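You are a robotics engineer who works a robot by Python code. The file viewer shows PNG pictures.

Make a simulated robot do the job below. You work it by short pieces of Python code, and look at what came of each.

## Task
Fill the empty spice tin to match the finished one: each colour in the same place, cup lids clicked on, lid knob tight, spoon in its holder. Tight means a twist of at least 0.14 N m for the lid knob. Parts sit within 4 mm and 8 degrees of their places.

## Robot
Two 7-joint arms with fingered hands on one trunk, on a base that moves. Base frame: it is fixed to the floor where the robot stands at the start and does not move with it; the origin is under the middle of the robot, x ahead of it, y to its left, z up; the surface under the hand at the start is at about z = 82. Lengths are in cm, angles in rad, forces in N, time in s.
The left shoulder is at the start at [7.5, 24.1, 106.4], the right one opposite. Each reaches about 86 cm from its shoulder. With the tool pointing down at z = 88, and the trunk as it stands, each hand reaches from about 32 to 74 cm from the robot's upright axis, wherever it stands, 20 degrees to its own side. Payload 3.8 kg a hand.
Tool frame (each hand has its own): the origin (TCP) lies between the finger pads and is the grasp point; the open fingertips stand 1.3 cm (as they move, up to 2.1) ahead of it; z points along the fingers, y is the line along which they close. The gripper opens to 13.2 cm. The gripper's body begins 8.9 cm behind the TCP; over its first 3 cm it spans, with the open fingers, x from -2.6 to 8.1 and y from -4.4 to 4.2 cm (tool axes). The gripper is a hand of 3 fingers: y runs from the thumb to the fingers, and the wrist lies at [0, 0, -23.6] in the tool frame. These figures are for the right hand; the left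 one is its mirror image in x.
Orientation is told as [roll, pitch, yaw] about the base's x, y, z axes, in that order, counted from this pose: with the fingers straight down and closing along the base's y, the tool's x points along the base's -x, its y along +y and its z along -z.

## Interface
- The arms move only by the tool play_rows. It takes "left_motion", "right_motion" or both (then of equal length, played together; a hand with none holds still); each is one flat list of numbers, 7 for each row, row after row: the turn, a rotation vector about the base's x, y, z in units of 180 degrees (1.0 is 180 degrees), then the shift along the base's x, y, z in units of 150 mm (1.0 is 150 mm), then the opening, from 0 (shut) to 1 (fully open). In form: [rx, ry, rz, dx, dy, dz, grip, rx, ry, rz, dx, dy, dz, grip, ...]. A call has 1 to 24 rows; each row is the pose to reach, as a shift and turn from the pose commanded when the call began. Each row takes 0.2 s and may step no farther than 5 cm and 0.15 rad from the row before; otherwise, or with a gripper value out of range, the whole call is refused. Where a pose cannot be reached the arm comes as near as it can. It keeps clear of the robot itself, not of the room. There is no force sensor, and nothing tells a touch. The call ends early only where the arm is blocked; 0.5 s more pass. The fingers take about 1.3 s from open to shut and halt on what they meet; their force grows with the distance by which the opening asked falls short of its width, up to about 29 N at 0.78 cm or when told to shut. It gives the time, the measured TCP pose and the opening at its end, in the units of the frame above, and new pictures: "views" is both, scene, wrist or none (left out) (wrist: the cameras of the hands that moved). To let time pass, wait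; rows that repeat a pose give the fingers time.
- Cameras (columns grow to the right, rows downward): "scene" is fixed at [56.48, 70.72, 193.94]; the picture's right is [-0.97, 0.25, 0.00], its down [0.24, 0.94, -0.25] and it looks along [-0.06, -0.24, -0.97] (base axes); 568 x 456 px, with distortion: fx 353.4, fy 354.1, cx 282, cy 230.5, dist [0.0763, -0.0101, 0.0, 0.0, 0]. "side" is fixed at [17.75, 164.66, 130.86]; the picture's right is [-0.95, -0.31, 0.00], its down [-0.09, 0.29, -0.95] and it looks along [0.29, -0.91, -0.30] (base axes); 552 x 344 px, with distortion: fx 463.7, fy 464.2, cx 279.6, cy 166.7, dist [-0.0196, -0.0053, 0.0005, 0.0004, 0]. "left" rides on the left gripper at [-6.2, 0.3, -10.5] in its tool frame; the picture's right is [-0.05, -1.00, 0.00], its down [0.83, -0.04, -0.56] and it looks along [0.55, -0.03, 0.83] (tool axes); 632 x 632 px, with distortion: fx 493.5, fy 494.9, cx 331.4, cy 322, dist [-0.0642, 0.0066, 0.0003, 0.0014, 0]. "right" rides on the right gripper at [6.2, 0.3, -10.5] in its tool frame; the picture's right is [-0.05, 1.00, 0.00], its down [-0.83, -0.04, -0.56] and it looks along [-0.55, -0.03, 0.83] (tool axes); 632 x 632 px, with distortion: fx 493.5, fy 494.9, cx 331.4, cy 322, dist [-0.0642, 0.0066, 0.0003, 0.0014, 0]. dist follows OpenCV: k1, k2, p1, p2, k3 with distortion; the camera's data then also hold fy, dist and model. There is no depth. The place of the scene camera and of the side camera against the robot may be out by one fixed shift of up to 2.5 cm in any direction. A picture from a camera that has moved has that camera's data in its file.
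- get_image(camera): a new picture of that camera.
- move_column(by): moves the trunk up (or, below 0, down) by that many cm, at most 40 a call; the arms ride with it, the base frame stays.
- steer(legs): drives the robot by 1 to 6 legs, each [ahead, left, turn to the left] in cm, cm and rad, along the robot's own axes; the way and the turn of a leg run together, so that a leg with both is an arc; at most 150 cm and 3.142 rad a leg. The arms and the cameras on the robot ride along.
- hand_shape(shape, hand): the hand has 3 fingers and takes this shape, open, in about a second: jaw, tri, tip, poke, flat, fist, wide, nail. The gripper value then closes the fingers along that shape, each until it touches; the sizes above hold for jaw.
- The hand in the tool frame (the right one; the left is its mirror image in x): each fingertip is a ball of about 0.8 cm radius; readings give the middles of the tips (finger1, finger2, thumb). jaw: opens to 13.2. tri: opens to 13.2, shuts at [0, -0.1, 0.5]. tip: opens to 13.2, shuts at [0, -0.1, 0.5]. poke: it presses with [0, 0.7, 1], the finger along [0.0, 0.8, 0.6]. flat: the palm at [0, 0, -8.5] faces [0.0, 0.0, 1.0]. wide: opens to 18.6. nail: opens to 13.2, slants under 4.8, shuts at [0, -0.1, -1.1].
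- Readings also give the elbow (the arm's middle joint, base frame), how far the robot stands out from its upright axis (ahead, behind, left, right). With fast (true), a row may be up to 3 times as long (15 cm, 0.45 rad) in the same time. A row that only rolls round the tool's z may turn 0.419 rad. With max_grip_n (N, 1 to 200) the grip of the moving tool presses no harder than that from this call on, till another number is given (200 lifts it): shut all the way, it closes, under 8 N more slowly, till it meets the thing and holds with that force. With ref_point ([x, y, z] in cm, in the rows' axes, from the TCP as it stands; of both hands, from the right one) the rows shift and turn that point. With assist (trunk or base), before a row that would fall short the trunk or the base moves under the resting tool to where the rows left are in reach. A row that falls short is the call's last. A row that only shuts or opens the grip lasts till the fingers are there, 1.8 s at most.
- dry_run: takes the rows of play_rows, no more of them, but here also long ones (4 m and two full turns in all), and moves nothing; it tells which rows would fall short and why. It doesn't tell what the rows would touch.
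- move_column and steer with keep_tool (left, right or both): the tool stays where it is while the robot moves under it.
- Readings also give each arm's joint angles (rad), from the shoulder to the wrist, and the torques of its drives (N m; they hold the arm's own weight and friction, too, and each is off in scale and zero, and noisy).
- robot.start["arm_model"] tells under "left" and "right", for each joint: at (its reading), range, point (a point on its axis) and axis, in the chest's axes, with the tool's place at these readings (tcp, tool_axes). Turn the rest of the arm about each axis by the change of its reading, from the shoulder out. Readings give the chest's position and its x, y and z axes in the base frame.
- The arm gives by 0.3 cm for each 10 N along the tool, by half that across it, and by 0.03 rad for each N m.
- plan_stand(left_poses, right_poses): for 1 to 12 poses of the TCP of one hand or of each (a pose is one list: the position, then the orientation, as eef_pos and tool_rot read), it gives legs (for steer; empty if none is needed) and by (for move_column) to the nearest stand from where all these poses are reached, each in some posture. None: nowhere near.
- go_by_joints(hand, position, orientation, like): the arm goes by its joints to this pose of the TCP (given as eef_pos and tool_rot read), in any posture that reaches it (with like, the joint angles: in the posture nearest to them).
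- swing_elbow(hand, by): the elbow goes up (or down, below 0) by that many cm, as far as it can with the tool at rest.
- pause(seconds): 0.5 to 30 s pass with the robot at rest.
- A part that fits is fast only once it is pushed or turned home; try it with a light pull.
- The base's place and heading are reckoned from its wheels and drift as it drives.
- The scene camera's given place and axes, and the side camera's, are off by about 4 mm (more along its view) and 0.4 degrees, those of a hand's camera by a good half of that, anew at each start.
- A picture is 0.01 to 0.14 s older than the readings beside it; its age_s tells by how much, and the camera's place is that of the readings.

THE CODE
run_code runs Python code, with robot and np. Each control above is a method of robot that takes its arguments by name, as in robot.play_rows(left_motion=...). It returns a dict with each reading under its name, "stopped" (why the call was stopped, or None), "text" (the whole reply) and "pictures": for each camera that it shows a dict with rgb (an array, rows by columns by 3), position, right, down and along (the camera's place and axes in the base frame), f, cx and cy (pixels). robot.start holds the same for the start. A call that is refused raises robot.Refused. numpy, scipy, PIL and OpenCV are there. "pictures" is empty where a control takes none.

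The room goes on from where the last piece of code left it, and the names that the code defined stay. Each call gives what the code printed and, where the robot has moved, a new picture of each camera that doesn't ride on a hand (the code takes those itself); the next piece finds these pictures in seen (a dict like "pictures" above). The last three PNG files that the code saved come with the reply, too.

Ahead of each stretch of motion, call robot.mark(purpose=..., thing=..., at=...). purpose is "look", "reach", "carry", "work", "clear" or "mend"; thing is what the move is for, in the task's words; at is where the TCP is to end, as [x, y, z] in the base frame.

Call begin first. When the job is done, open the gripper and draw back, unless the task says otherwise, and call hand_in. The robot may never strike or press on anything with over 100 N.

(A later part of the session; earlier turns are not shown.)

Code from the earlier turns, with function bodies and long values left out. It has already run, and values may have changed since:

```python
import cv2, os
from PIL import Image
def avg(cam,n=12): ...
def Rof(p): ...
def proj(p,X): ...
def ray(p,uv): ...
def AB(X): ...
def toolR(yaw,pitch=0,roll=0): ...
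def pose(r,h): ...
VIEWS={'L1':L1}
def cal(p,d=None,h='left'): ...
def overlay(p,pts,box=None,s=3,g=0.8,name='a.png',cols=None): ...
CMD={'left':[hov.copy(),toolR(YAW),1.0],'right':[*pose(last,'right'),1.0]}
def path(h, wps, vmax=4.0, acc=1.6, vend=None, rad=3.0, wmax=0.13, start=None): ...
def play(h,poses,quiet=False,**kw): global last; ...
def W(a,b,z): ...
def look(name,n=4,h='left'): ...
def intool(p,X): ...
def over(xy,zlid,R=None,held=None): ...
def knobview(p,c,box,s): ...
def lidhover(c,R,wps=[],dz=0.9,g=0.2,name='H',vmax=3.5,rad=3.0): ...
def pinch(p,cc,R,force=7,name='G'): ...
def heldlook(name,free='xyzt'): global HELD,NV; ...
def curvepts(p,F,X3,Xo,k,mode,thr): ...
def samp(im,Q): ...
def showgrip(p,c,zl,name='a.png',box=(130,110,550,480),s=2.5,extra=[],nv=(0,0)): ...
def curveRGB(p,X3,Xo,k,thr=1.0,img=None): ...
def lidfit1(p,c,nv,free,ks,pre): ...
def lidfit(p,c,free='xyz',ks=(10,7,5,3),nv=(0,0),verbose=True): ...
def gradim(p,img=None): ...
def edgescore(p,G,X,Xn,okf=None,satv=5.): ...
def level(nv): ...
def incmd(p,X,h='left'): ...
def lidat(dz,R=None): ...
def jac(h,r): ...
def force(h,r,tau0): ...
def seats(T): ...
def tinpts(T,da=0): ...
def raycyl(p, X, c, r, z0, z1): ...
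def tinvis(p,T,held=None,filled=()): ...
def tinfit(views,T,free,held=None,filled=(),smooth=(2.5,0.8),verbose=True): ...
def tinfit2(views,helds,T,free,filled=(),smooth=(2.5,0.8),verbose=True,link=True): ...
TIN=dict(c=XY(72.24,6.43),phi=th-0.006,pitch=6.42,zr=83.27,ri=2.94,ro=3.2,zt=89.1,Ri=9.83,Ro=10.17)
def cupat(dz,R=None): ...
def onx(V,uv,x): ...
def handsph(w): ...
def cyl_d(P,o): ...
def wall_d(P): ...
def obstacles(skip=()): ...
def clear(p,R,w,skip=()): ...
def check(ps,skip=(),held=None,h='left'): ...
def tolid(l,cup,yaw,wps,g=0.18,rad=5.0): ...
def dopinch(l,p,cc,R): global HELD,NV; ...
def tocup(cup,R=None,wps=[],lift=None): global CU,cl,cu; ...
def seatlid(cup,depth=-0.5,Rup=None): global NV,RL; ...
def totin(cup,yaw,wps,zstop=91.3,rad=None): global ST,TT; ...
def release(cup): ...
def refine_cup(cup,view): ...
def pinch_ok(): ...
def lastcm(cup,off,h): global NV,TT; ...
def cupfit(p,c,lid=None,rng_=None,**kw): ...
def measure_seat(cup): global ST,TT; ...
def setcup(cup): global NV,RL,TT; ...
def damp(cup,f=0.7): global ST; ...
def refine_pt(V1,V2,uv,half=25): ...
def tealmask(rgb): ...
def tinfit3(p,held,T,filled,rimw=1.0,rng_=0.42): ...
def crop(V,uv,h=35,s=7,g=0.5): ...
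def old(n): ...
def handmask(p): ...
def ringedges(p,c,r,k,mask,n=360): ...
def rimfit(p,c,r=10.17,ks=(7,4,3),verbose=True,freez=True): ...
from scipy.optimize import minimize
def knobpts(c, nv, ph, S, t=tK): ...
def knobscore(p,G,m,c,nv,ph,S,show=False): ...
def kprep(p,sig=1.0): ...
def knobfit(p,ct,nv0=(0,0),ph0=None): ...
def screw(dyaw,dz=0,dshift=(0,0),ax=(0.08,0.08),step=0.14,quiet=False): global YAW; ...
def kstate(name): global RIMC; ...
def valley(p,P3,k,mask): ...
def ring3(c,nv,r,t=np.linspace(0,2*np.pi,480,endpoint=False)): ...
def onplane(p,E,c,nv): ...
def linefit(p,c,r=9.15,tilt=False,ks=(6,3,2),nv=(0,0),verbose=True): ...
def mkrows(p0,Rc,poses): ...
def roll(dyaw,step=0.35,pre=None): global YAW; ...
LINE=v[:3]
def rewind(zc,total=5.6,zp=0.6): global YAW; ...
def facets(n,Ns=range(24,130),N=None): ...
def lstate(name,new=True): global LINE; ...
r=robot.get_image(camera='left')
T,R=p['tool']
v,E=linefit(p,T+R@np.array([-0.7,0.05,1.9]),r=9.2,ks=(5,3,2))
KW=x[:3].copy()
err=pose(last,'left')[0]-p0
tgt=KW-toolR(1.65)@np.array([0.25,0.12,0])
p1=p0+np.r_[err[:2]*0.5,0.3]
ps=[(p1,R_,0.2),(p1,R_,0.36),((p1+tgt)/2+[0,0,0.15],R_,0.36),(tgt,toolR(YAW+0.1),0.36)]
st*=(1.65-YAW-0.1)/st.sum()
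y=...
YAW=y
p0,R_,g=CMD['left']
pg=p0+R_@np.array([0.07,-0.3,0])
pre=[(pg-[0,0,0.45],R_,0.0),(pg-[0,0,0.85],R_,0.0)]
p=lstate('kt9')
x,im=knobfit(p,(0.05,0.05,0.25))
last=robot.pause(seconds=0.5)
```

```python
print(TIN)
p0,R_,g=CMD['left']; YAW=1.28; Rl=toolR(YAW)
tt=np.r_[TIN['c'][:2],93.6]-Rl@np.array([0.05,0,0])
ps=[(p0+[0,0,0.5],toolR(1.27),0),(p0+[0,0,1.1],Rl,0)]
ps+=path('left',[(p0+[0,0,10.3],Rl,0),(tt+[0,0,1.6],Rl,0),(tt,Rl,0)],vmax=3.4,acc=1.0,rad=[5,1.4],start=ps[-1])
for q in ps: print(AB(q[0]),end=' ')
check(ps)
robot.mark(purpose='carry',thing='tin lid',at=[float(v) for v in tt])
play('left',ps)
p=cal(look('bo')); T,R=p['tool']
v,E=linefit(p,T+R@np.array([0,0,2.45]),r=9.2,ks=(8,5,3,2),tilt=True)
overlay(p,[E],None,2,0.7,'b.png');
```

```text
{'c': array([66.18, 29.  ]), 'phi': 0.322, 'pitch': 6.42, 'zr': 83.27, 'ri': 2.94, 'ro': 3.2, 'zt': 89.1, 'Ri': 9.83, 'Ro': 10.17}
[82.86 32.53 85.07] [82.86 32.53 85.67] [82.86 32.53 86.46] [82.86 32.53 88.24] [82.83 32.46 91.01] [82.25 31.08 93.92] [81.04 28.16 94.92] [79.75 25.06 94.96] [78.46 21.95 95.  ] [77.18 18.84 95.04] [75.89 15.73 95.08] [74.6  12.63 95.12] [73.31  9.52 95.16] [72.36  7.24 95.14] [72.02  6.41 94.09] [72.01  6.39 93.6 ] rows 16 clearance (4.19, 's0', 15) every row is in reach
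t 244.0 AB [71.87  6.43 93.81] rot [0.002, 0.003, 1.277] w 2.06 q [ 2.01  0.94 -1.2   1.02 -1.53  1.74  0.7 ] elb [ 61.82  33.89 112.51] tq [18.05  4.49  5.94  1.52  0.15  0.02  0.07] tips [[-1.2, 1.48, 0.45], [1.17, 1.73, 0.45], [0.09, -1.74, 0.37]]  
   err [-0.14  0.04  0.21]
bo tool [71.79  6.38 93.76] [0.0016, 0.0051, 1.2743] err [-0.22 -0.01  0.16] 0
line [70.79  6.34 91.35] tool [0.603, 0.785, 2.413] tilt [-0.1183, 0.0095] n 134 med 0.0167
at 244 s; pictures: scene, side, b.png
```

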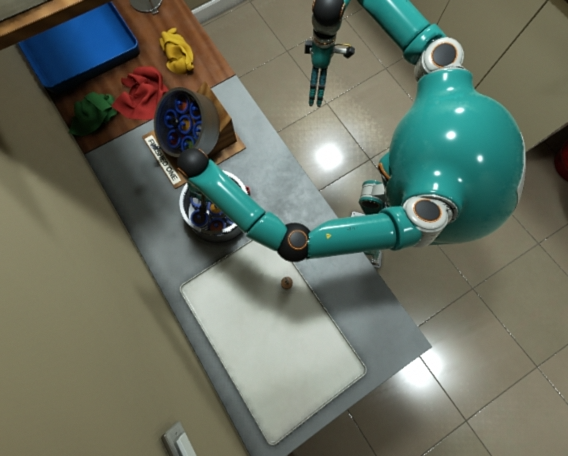

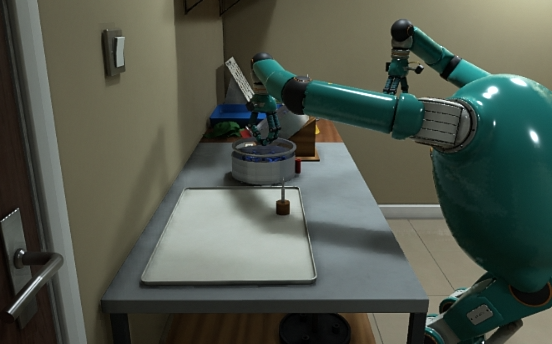

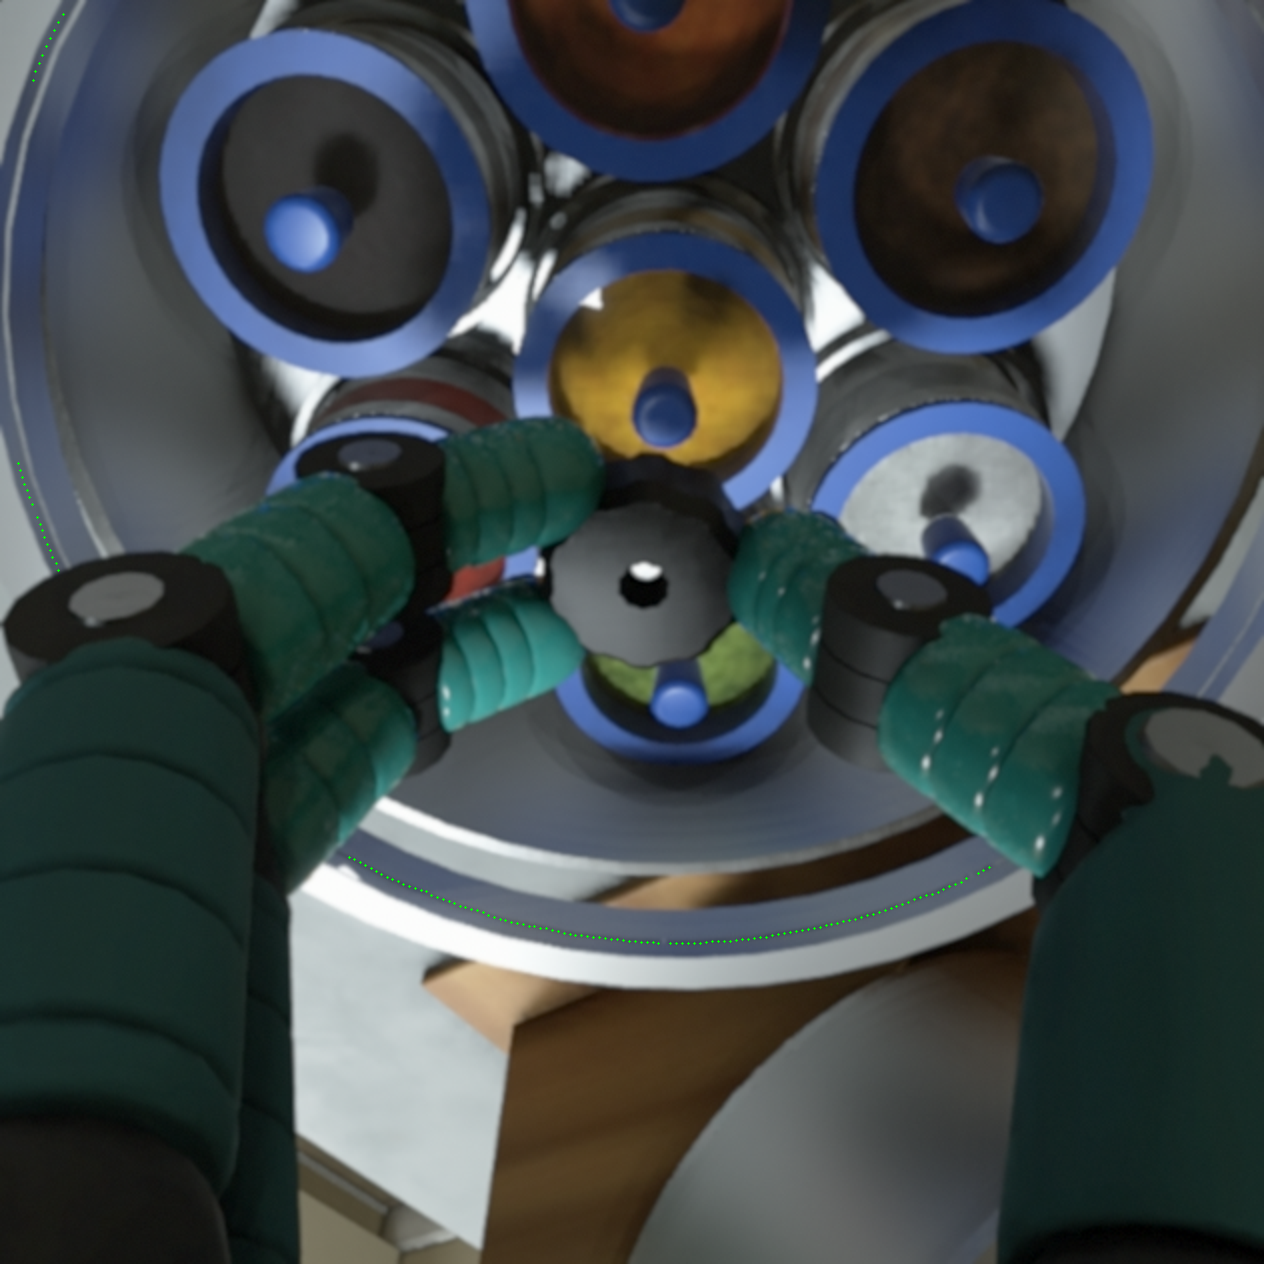

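```python
s=avg('side',8); u,v_=264,158
Image.fromarray(overlay(s,[],(u-45,v_-32,u+45,v_+32),14,0.7,None)).save('a.png')
# calibrate lid circles on the tray view
q=cal(VIEWS['ko']); vq,_=linefit(q,W(82.3,32.25,83.2),r=9.2); Gq=gradim(q,q['rgb'].astype(float)); mq=handmask(q)
tL=np.linspace(0,2*np.pi,360,endpoint=False)
def cs(p,G,m,c,nv,r,dz,satv=3.):
    n=np.r_[nv,1.]; n/=np.linalg.norm(n); e1=np.cross([0,1,0],n); e1/=np.linalg.norm(e1); e2=np.cross(n,e1)
    f=lambda t:c+n*dz+r*(np.cos(t)[:,None]*e1+np.sin(t)[:,None]*e2)
    X_=f(tL); uv=proj(p,X_); Y=(X_-p['position'])@Rof(p).T
    ok=(Y[:,2]>1)&(abs(Y[:,0]/Y[:,2])<0.8)&(abs(Y[:,1]/Y[:,2])<0.8)&~m[np.clip(uv[:,1].astype(int),0,631),np.clip(uv[:,0].astype(int),0,631)]
    return (edgescore(p,G,X_,f(tL+1e-3),satv=satv)*ok).sum(),uv[ok]
rs=np.arange(8.8,10.5,0.03); zs=np.arange(-1.3,0.7,0.04)
M=np.array([[cs(q,Gq,mq,vq[:3],(0,0),r,z)[0] for r in rs] for z in zs])
from scipy.ndimage import maximum_filter
for i,j in zip(*np.where((M==maximum_filter(M,5))&(M>0.45*M.max()))): print(round(rs[j],2),round(zs[i],2),round(M[i,j]))
Image.fromarray((M[::-1]/M.max()*255).astype(np.uint8)).resize((len(rs)*10,len(zs)*10),0).save('c.png')
```

```text
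line [82.3  32.25 83.2 ] tool [-0.003, -0.117, 4.933] tilt [0.0, 0.0] n 245 med 0.0087
9.55 -1.22 209
9.73 -0.9 198
9.13 -0.74 247
9.58 -0.66 206
9.31 -0.62 172
9.52 -0.54 205
9.25 -0.5 172
9.16 -0.38 171
9.13 -0.26 171
9.22 0.06 273
8.83 0.1 163
10.15 0.34 299
9.22 0.42 292
8.98 0.66 241
at 244 s; pictures: a.png, c.png
```

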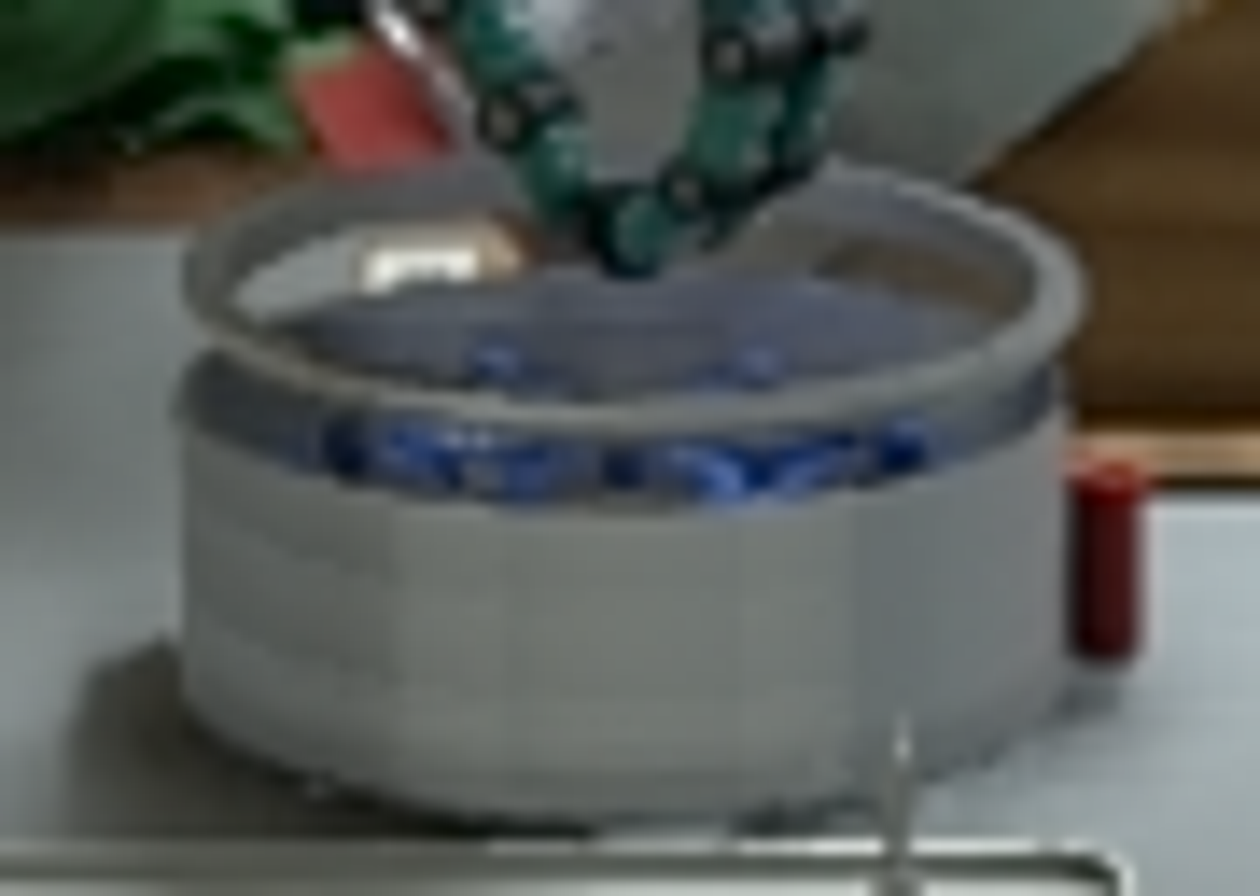

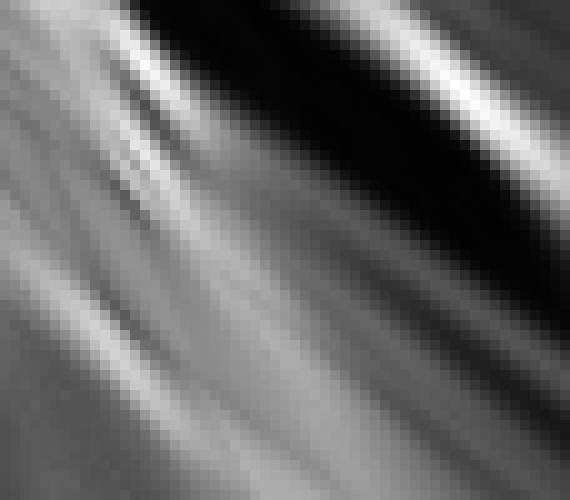

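```python
def holepx(p,ct):
    x,_=knobfit(p,ct); return proj(p,x[:3])
q=cal(VIEWS['kw3']); T,R=q['tool']; vq,_=linefit(q,T+R@np.array([0.17,-0.23,2.38]),r=9.2); hp=holepx(q,(0.39,-0.23,0.49))
for h in (2.0,2.1,2.2,2.3,2.4): print(h,(proj(q,vq[:3]+[0,0,h])-hp).round(1))
p=cal(VIEWS['bo']); hp=holepx(p,(0.2,0.08,0.4)); print(hp)
```

```text
line [82.62 32.44 83.31] tool [0.172, -0.229, 2.378] tilt [-0.0, -0.0] n 141 med 0.0139
knob top [ 0.41 -0.23  0.51] bottom [ 0.47 -0.23  2.11] up in tool [-0.04  0.   -1.  ] world tilt [-0.    0.04] ph 0.14 score 1828
2.0 [ 0.4 -5.2]
2.1 [ 0.4 -3.2]
2.2 [ 0.4 -1.1]
2.3 [0.4 0.9]
2.4 [0.4 3. ]
knob top [0.26 0.06 0.47] bottom [ 0.3  -0.02  2.07] up in tool [-0.02  0.05 -1.  ] world tilt [-0.04  0.04] ph 0.648 score 987
[321.62 292.77]
at 244 s; pictures: none, as the robot has not moved
```

```python
LC=[(10.17,0.35),(9.2,0.41),(9.2,-0.87)]
def biglid(p,hp,z0=2.45,show='b.png',nv0=(0,0)):
    G=gradim(p,255*(p['rgb']/255.)**0.7); m=cv2.dilate(tealmask(p['rgb']).astype(np.uint8),np.ones((7,7),np.uint8))>0
    d=ray(p,hp); T,R=p['tool']
    def unpack(v):
        n=np.r_[v[1:3],1.]; n/=np.linalg.norm(n); return p['position']+d*v[0]-2.25*n
    def sc(v):
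        c=unpack(v); return sum(cs(p,G,m,c,v[1:3],r,dz)[0] for r,dz in LC)
    t0=((T+R@np.array([0,0,z0-2.25]))-p['position'])@d
    res=[]
    grid=sorted([(-sc(np.r_[t0+dt,nv0[0]+a_,nv0[1]+b_]),dt,a_,b_) for dt in np.arange(-.3,.31,.075) for a_ in np.arange(-.06,.061,.01) for b_ in np.arange(-.06,.061,.01)])
    for g_ in grid[:5]:
        x0=np.r_[t0+g_[1],nv0[0]+g_[2],nv0[1]+g_[3]]
        s=minimize(lambda v:-sc(v),x0,method='Nelder-Mead',options=dict(initial_simplex=x0+np.vstack([np.zeros(3),np.diag([.04,.005,.005])]),xatol=2e-4,fatol=0.05)); res.append((s.fun,s.x))
    f,v=min(res,key=lambda r:r[0]); c=unpack(v); n=np.r_[v[1:3],1.]
    print('lid',AB(c),'tool',intool(p,c).round(3),'normal AB',AB(n*100)[:2]/100,'in tool',(n@R).round(4),'scores',[round(-r[0]) for r in res])
    if show: overlay(p,[cs(p,G,m,c,v[1:3],r,dz)[1] for r,dz in LC],None,2,0.7,show)
    return c,v[1:3]
cl,nl=biglid(p,hp)
SS=seats(TIN); cc=[]
for i,s_ in enumerate(SS):
    try:
        c,nv,E=lidfit(p,np.r_[s_,86.45],free='xyz',verbose=False); print(i,AB(c-np.r_[s_,86.45]),len(E))
    except Exception as e: print(i,e)
q=cal(VIEWS['N1'])
for i,s_ in enumerate(SS):
    c,nv,E=lidfit(q,np.r_[s_,86.45],free='xyz',verbose=False); print('N1',i,AB(c-np.r_[s_,86.45]),len(E))
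```

```text
lid [71.79  6.32 91.48] tool [ 0.03 -0.03  2.28] normal AB [-0.02  0.04] in tool [-0.01  0.04 -1.  ] scores [821, 821, 774, 776, 773]
0 [-0.08 -0.16  0.1 ] 201
1 [-0.09 -0.01  0.08] 292
2 [-0.06 -0.13  0.07] 102
3 [-0.12  0.02  0.04] 308
4 [ 0.13  0.09 -0.31] 28
5 [0.1  0.03 0.2 ] 132
6 [-0.13 -0.09  0.21] 165
N1 0 [-0.   -0.24  0.05] 219
N1 1 [-0.01 -0.05  0.1 ] 201
N1 2 [ 0.02 -0.2   0.04] 294
N1 3 [-0.07 -0.09 -0.11] 197
N1 4 [ 0.02 -0.14  0.02] 190
N1 5 [ 0.1  -0.16  0.05] 187
N1 6 [-0.04 -0.06  0.24] 191
at 244 s; pictures: b.png
```

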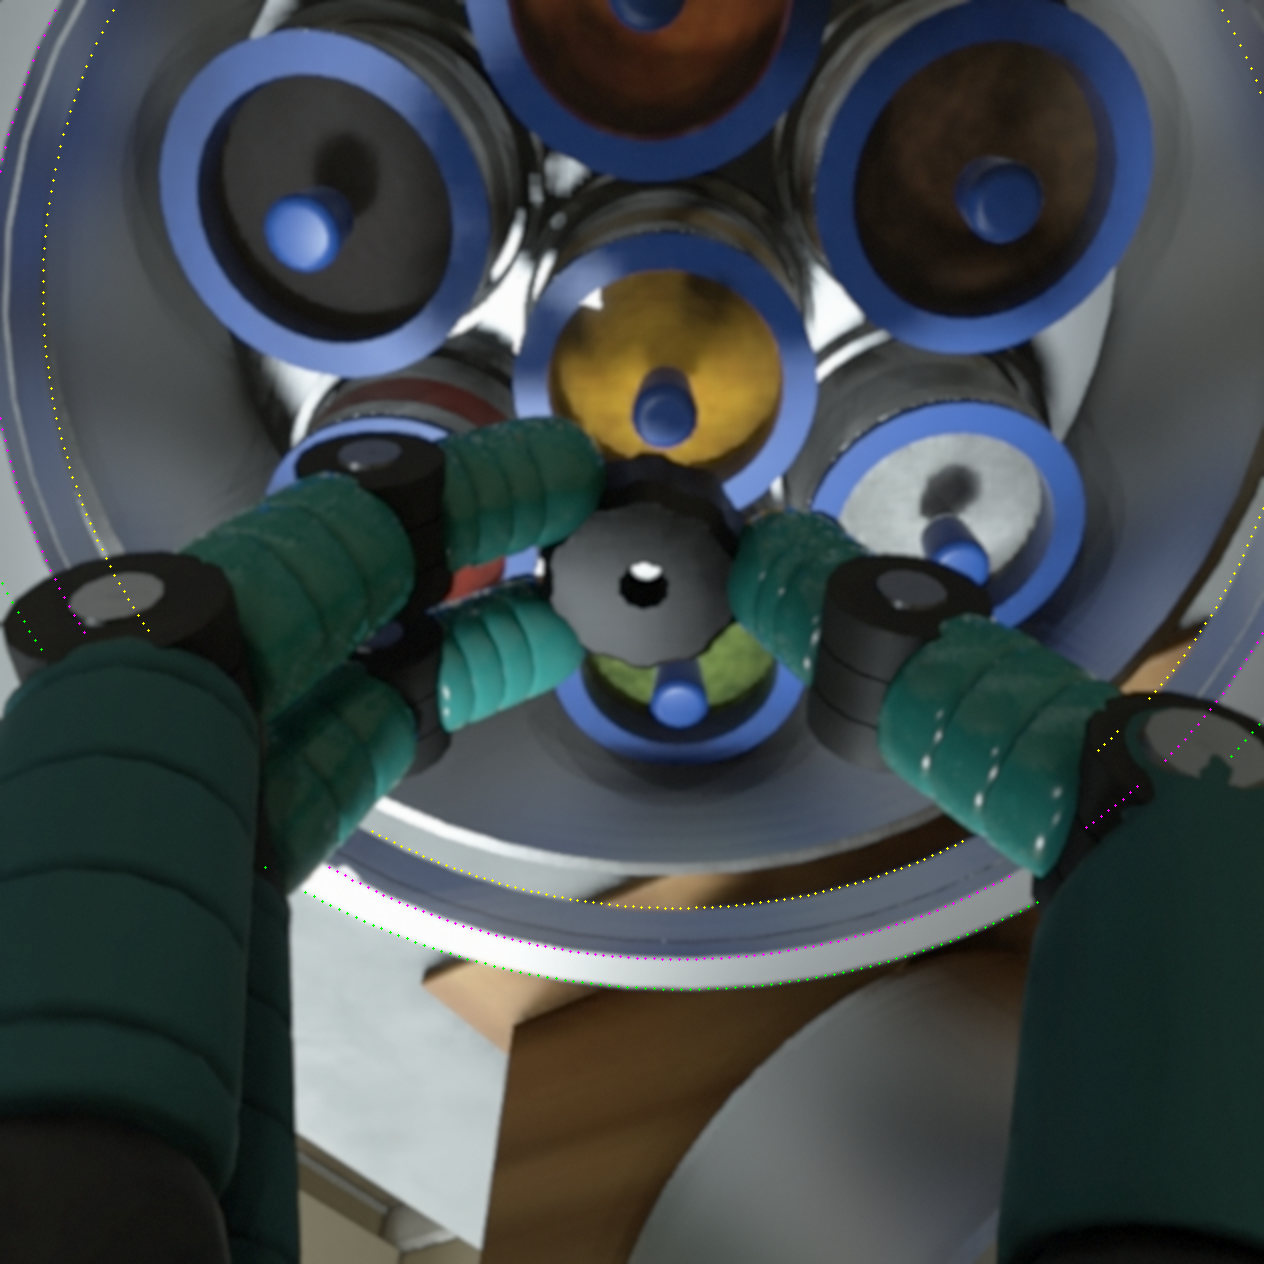

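```python
def tinrim(p,c0,freez=True,extra=None):
    G=gradim(p,255*(p['rgb']/255.)**0.7); m=cv2.dilate(tealmask(p['rgb']).astype(np.uint8),np.ones((7,7),np.uint8))>0
    if extra is not None: m=m|extra
    sc=lambda v:sum(cs(p,G,m,np.r_[v[:2],v[2] if freez else c0[2]],(0,0),r,0)[0] for r in (9.83,10.17))
    g=sorted([(-sc(c0+np.array([a_,b_,0])),a_,b_) for a_ in np.arange(-.3,.31,.05) for b_ in np.arange(-.3,.31,.05)])
    x0=c0+np.array([g[0][1],g[0][2],0]); s=minimize(lambda v:-sc(v),x0,method='Nelder-Mead',options=dict(initial_simplex=x0+np.vstack([np.zeros(3),np.eye(3)*.04]),xatol=1e-3,fatol=0.05))
    c=s.x if freez else np.r_[s.x[:2],c0[2]]; print('tin',AB(c),round(-s.fun)); return c,[cs(p,G,m,c,(0,0),r,0)[1] for r in (9.83,10.17)]
cN,E=tinrim(q,np.r_[TIN['c'],89.1]); overlay(q,E,None,2,0.7,'a.png')
cB,E=tinrim(p,cN+W(-0.08,0.06,0.03),freez=False); overlay(p,E,None,2,0.7,'b.png')
```

```text
tin [72.03  6.3  89.11] 1531
tin [71.99  6.34 89.14] 519
at 244 s; pictures: a.png, b.png
```

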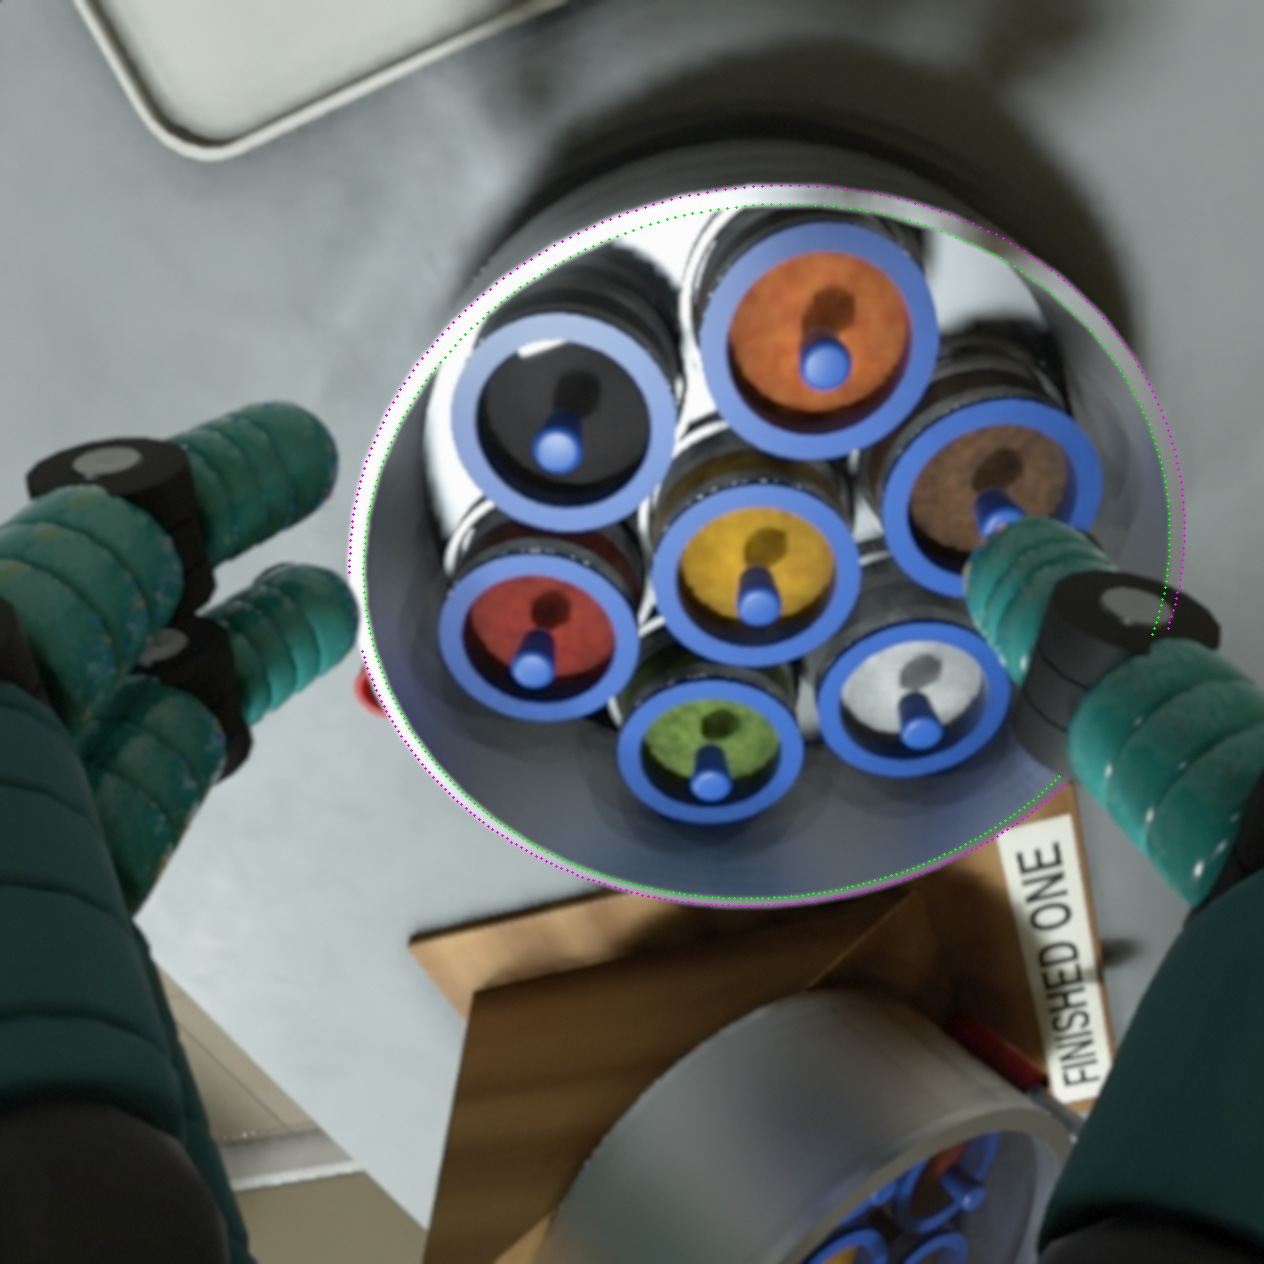

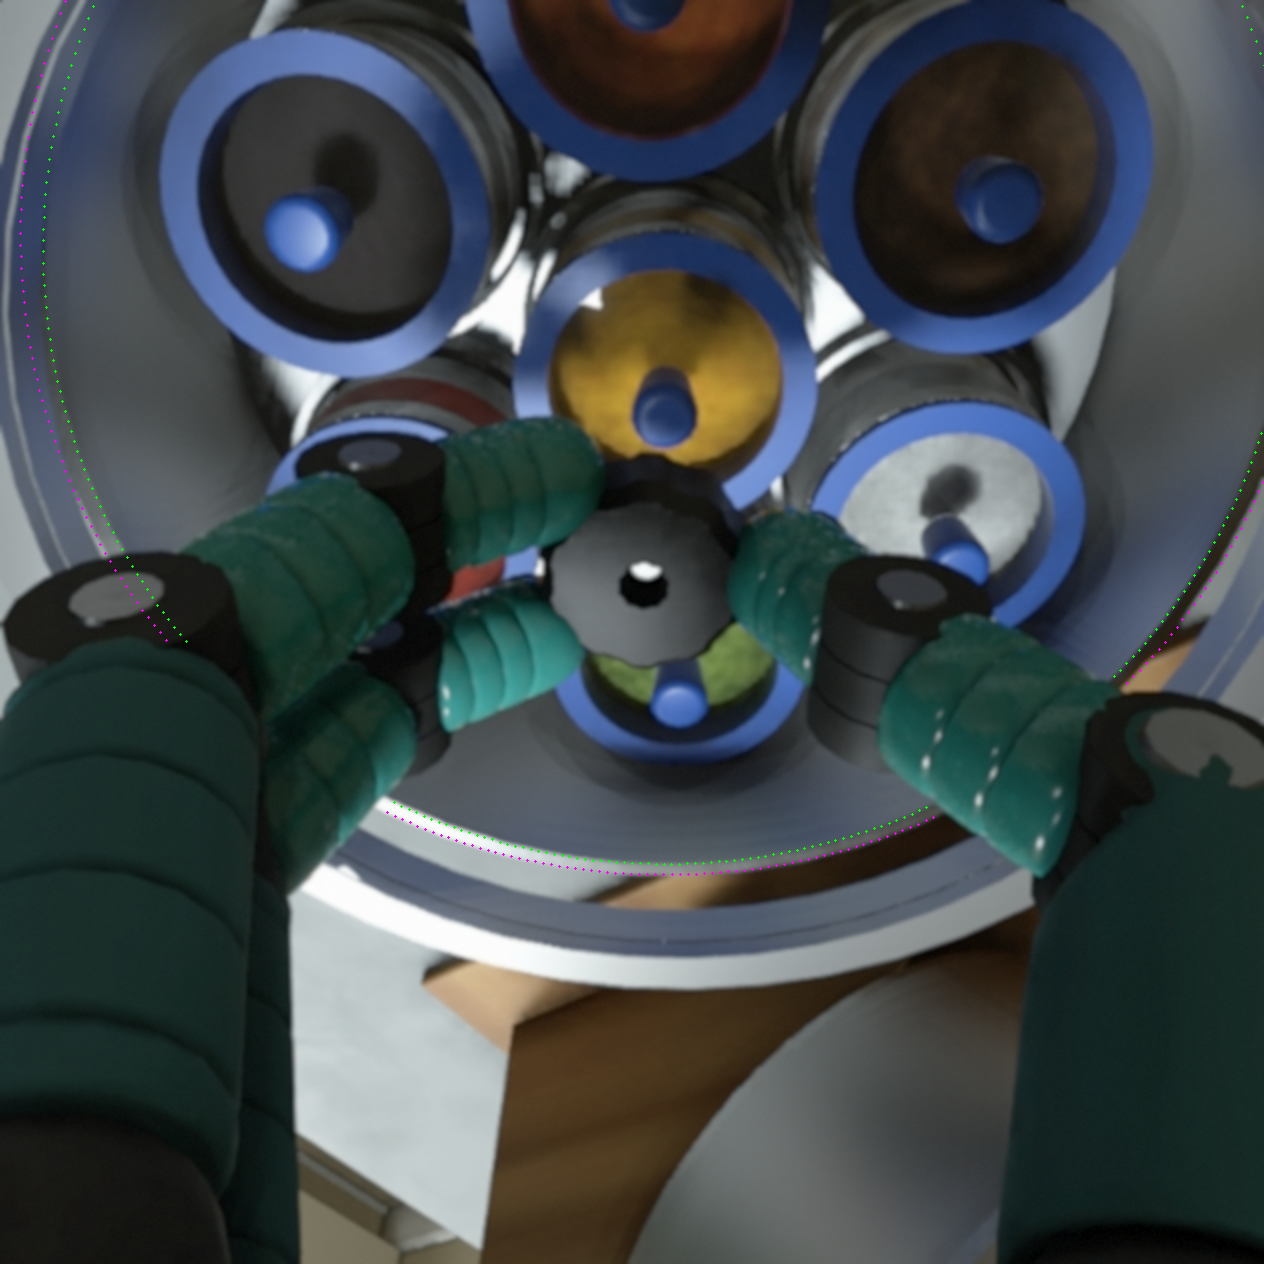

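```python
def lidmove(p,cl,nl,goal,k=0.9):
    p0,R_,g=CMD['left']; L=intool(p,cl); C=p0+R_@L; R2=level(nl*k)@R_; d=goal-cl; d[:2]*=k
    return C+d-R2@L,R2
tg,R2=lidmove(p,cl,nl,np.r_[cB[:2],89.14+0.87+0.4],k=1.0)
robot.mark(purpose='carry',thing='tin lid',at=[float(v) for v in tg])
ps=path('left',[(tg,R2,0)],vmax=0.6,acc=0.5)
play('left',ps)
p=cal(look('bo2')); hp=holepx(p,(0.26,0.06,0.47))
cl,nl=biglid(p,hp,z0=2.28,show=None); print(nl)
sh=[]
for i in (0,1,2,3,6):
    c1,_,E1=lidfit(q,np.r_[SS[i],86.5],free='xyz',verbose=False); c2,_,E2=lidfit(p,np.r_[SS[i],86.5],free='xyz',verbose=False); print(i,AB(c2-c1),len(E2)); sh.append(c2-c1)
cT=cN+np.median(sh,0); print('tin by cups',AB(cT))
cB2,E=tinrim(p,cT,freez=False); overlay(p,E,None,2,0.7,'b.png')
s=avg('side',8); u,v_=264,158
Image.fromarray(overlay(s,[],(u-45,v_-32,u+45,v_+32),14,0.7,None)).save('a.png')
```

```text
t 245.0 AB [72.25  6.3  92.58] rot [0.043, -0.017, 1.276] w 2.06 q [ 2.01  0.89 -1.22  0.92 -1.53  1.76  0.65] elb [ 61.36  32.71 112.03] tq [18.34  4.64  5.25  1.58  0.09  0.06  0.09] tips [[-1.2, 1.48, 0.45], [1.17, 1.73, 0.45], [0.09, -1.74, 0.37]]  
   err [-0.01 -0.02  0.05]
bo2 tool [72.29  6.24 92.73] [0.0435, -0.0157, 1.2752] err [ 0.03 -0.08  0.2 ] 1
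knob top [0.28 0.07 0.51] bottom [ 0.35 -0.04  2.1 ] up in tool [-0.04  0.07 -1.  ] world tilt [-0.02  0.04] ph 0.657 score 981
lid [72.23  6.29 90.45] tool [ 0.03 -0.02  2.28] normal AB [-0. -0.] in tool [-0.01  0.04 -1.  ] scores [771, 714, 718, 771, 771]
[ 0. -0.]
0 [0.02 0.03 0.12] 146
1 [0.02 0.01 0.09] 282
2 [0.04 0.03 0.27] 116
3 [0.05 0.07 0.28] 302
6 [ 0.02 -0.09  0.03] 130
tin by cups [72.06  6.32 89.23]
tin [71.43  5.8  89.23] 407
at 245 s; pictures: scene, side, b.png, a.png
```

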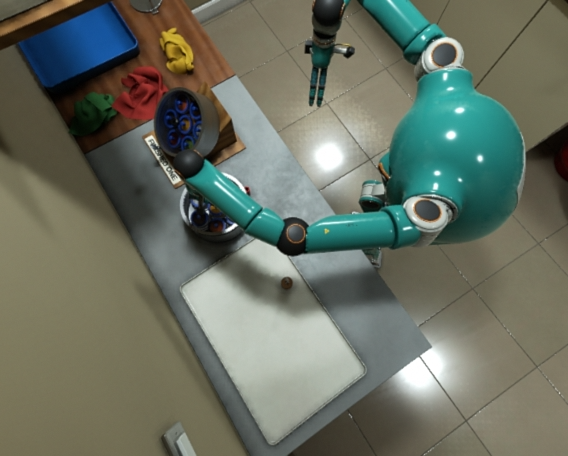

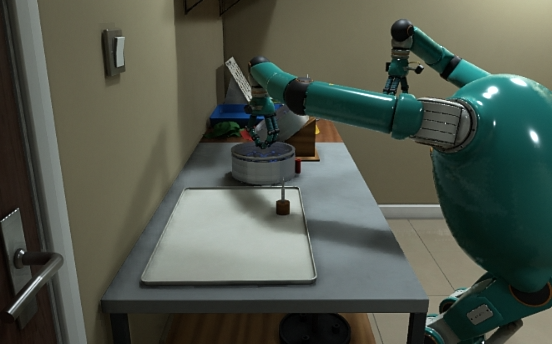

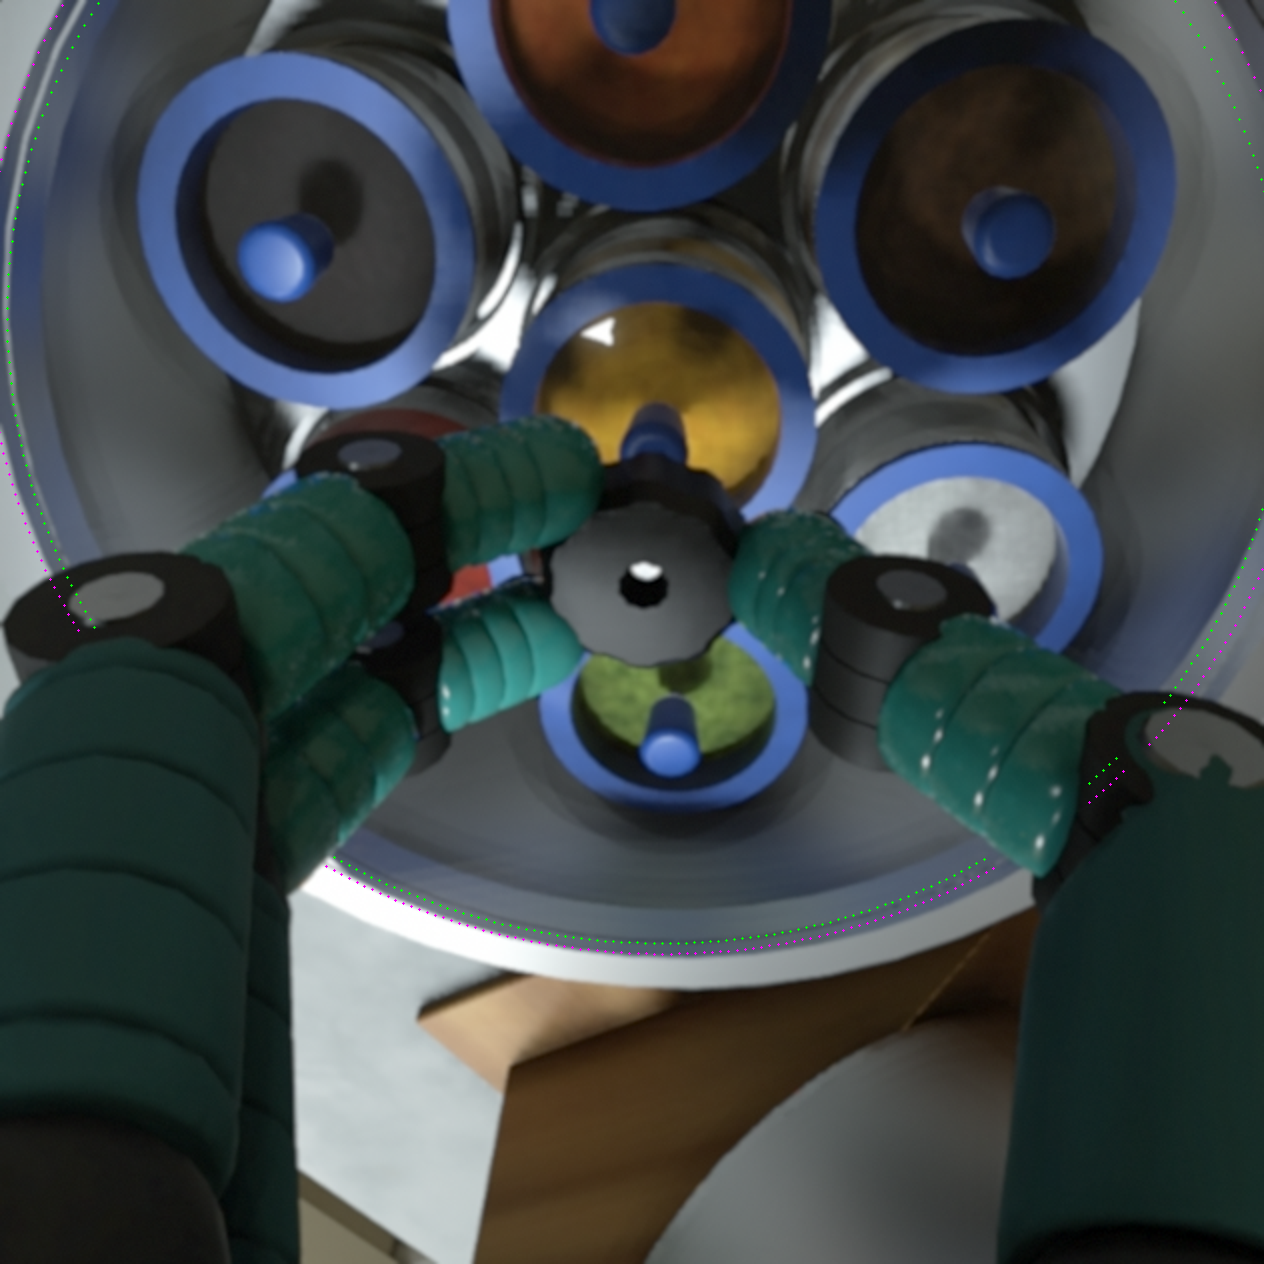

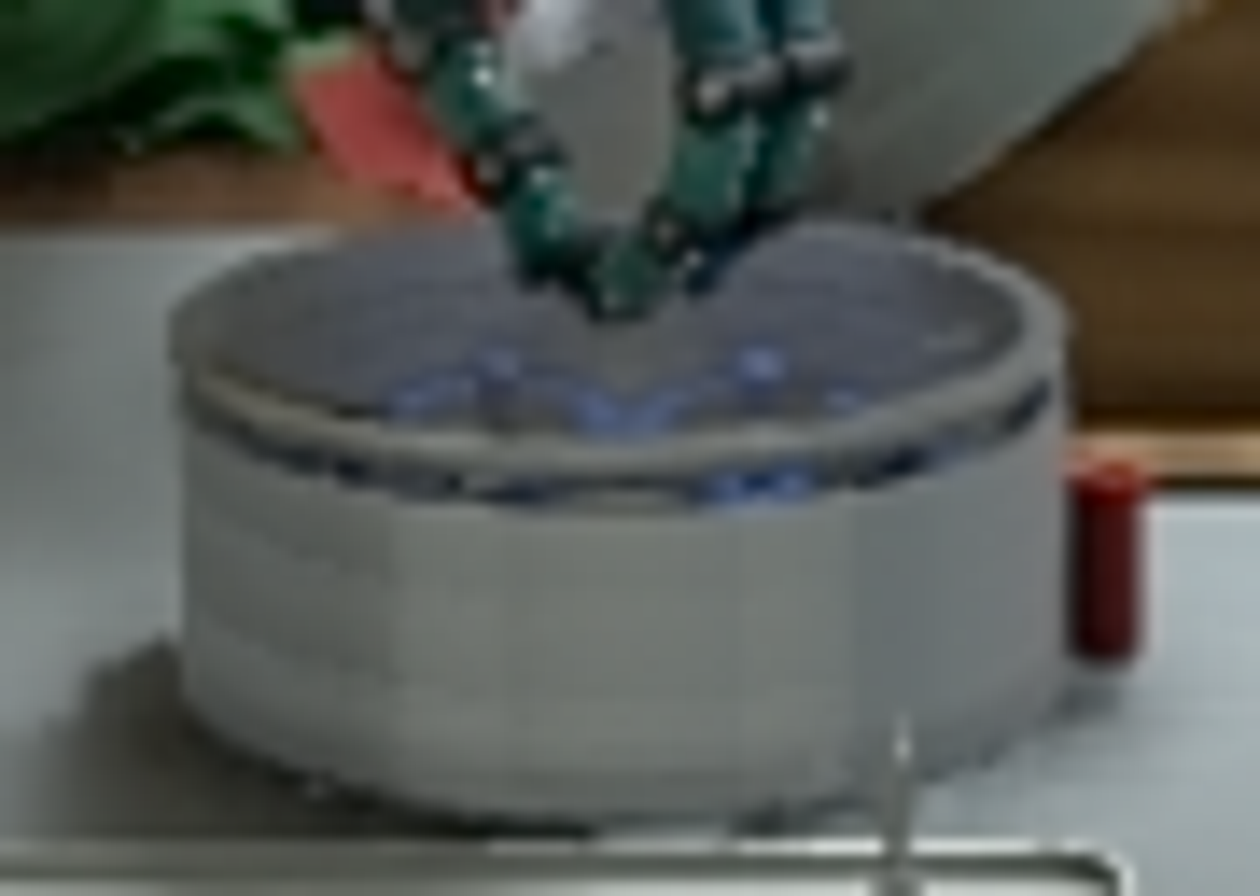

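```python
tau3=np.array(last['left_joint torques'])
p0,R_,g=CMD['left']; d=W(-0.13,0.03,0)
tg=p0+d-[0,0,1.8]
robot.mark(purpose='carry',thing='tin lid',at=[float(v) for v in tg])
play('left',[(p0+d-[0,0,dz],R_,0) for dz in (0.15,0.45,0.8,1.15,1.5,1.8)])
print('F',force('left',last,tau3))
p=cal(look('bs')); hp=holepx(p,(0.24,0.06,0.35))
cl,nl=biglid(p,hp,z0=2.2,show='b.png'); print(nl.round(4).tolist())
sh=[]
for i in (0,1,2,3,6):
    c1,_,E1=lidfit(q,np.r_[SS[i],86.5],free='xyz',verbose=False); c2,_,E2=lidfit(p,np.r_[SS[i],86.5],free='xyz',verbose=False); print(i,AB(c2-c1),len(E2)); sh.append(c2-c1)
cT=cN+np.median(sh,0); print('tin by cups',AB(cT))
s=avg('side',8); u,v_=264,158
Image.fromarray(overlay(s,[],(u-45,v_-32,u+45,v_+32),14,0.7,None)).save('a.png')
```

```text
t 246.5 AB [72.15  6.39 91.49] rot [0.036, -0.013, 1.278] w 2.08 q [ 1.99  0.89 -1.22  0.95 -1.54  1.74  0.67] elb [ 61.44  33.08 111.19] tq [13.24  2.98  2.78  1.48  0.31 -0.08  0.  ] tips [[-1.2, 1.48, 0.45], [1.17, 1.73, 0.45], [0.09, -1.74, 0.37]]  
   err [0.02 0.04 0.76]
F [-0.59 -0.58 -9.4 ]
bs tool [72.13  6.4  91.38] [0.0383, -0.0129, 1.2781] err [0.   0.05 0.65] 0
knob top [0.21 0.08 0.31] bottom [ 0.31 -0.    1.91] up in tool [-0.06  0.05 -1.  ] world tilt [0.   0.05] ph 0.047 score 943
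lid [72.07  6.43 89.19] tool [ 0.04 -0.01  2.19] normal AB [0.   0.01] in tool [-0.02  0.04 -1.  ] scores [773, 715, 715, 774, 773]
[-0.0013, 0.0061]
0 [-0.    0.17 -0.09] 118
1 [-0.    0.16 -0.1 ] 264
2 [-0.07  0.17 -0.28] 115
3 [0.02 0.2  0.07] 301
6 [ 0.01  0.07 -0.17] 126
tin by cups [72.02  6.46 89.01]
at 247 s; pictures: scene, side, b.png, a.png
```

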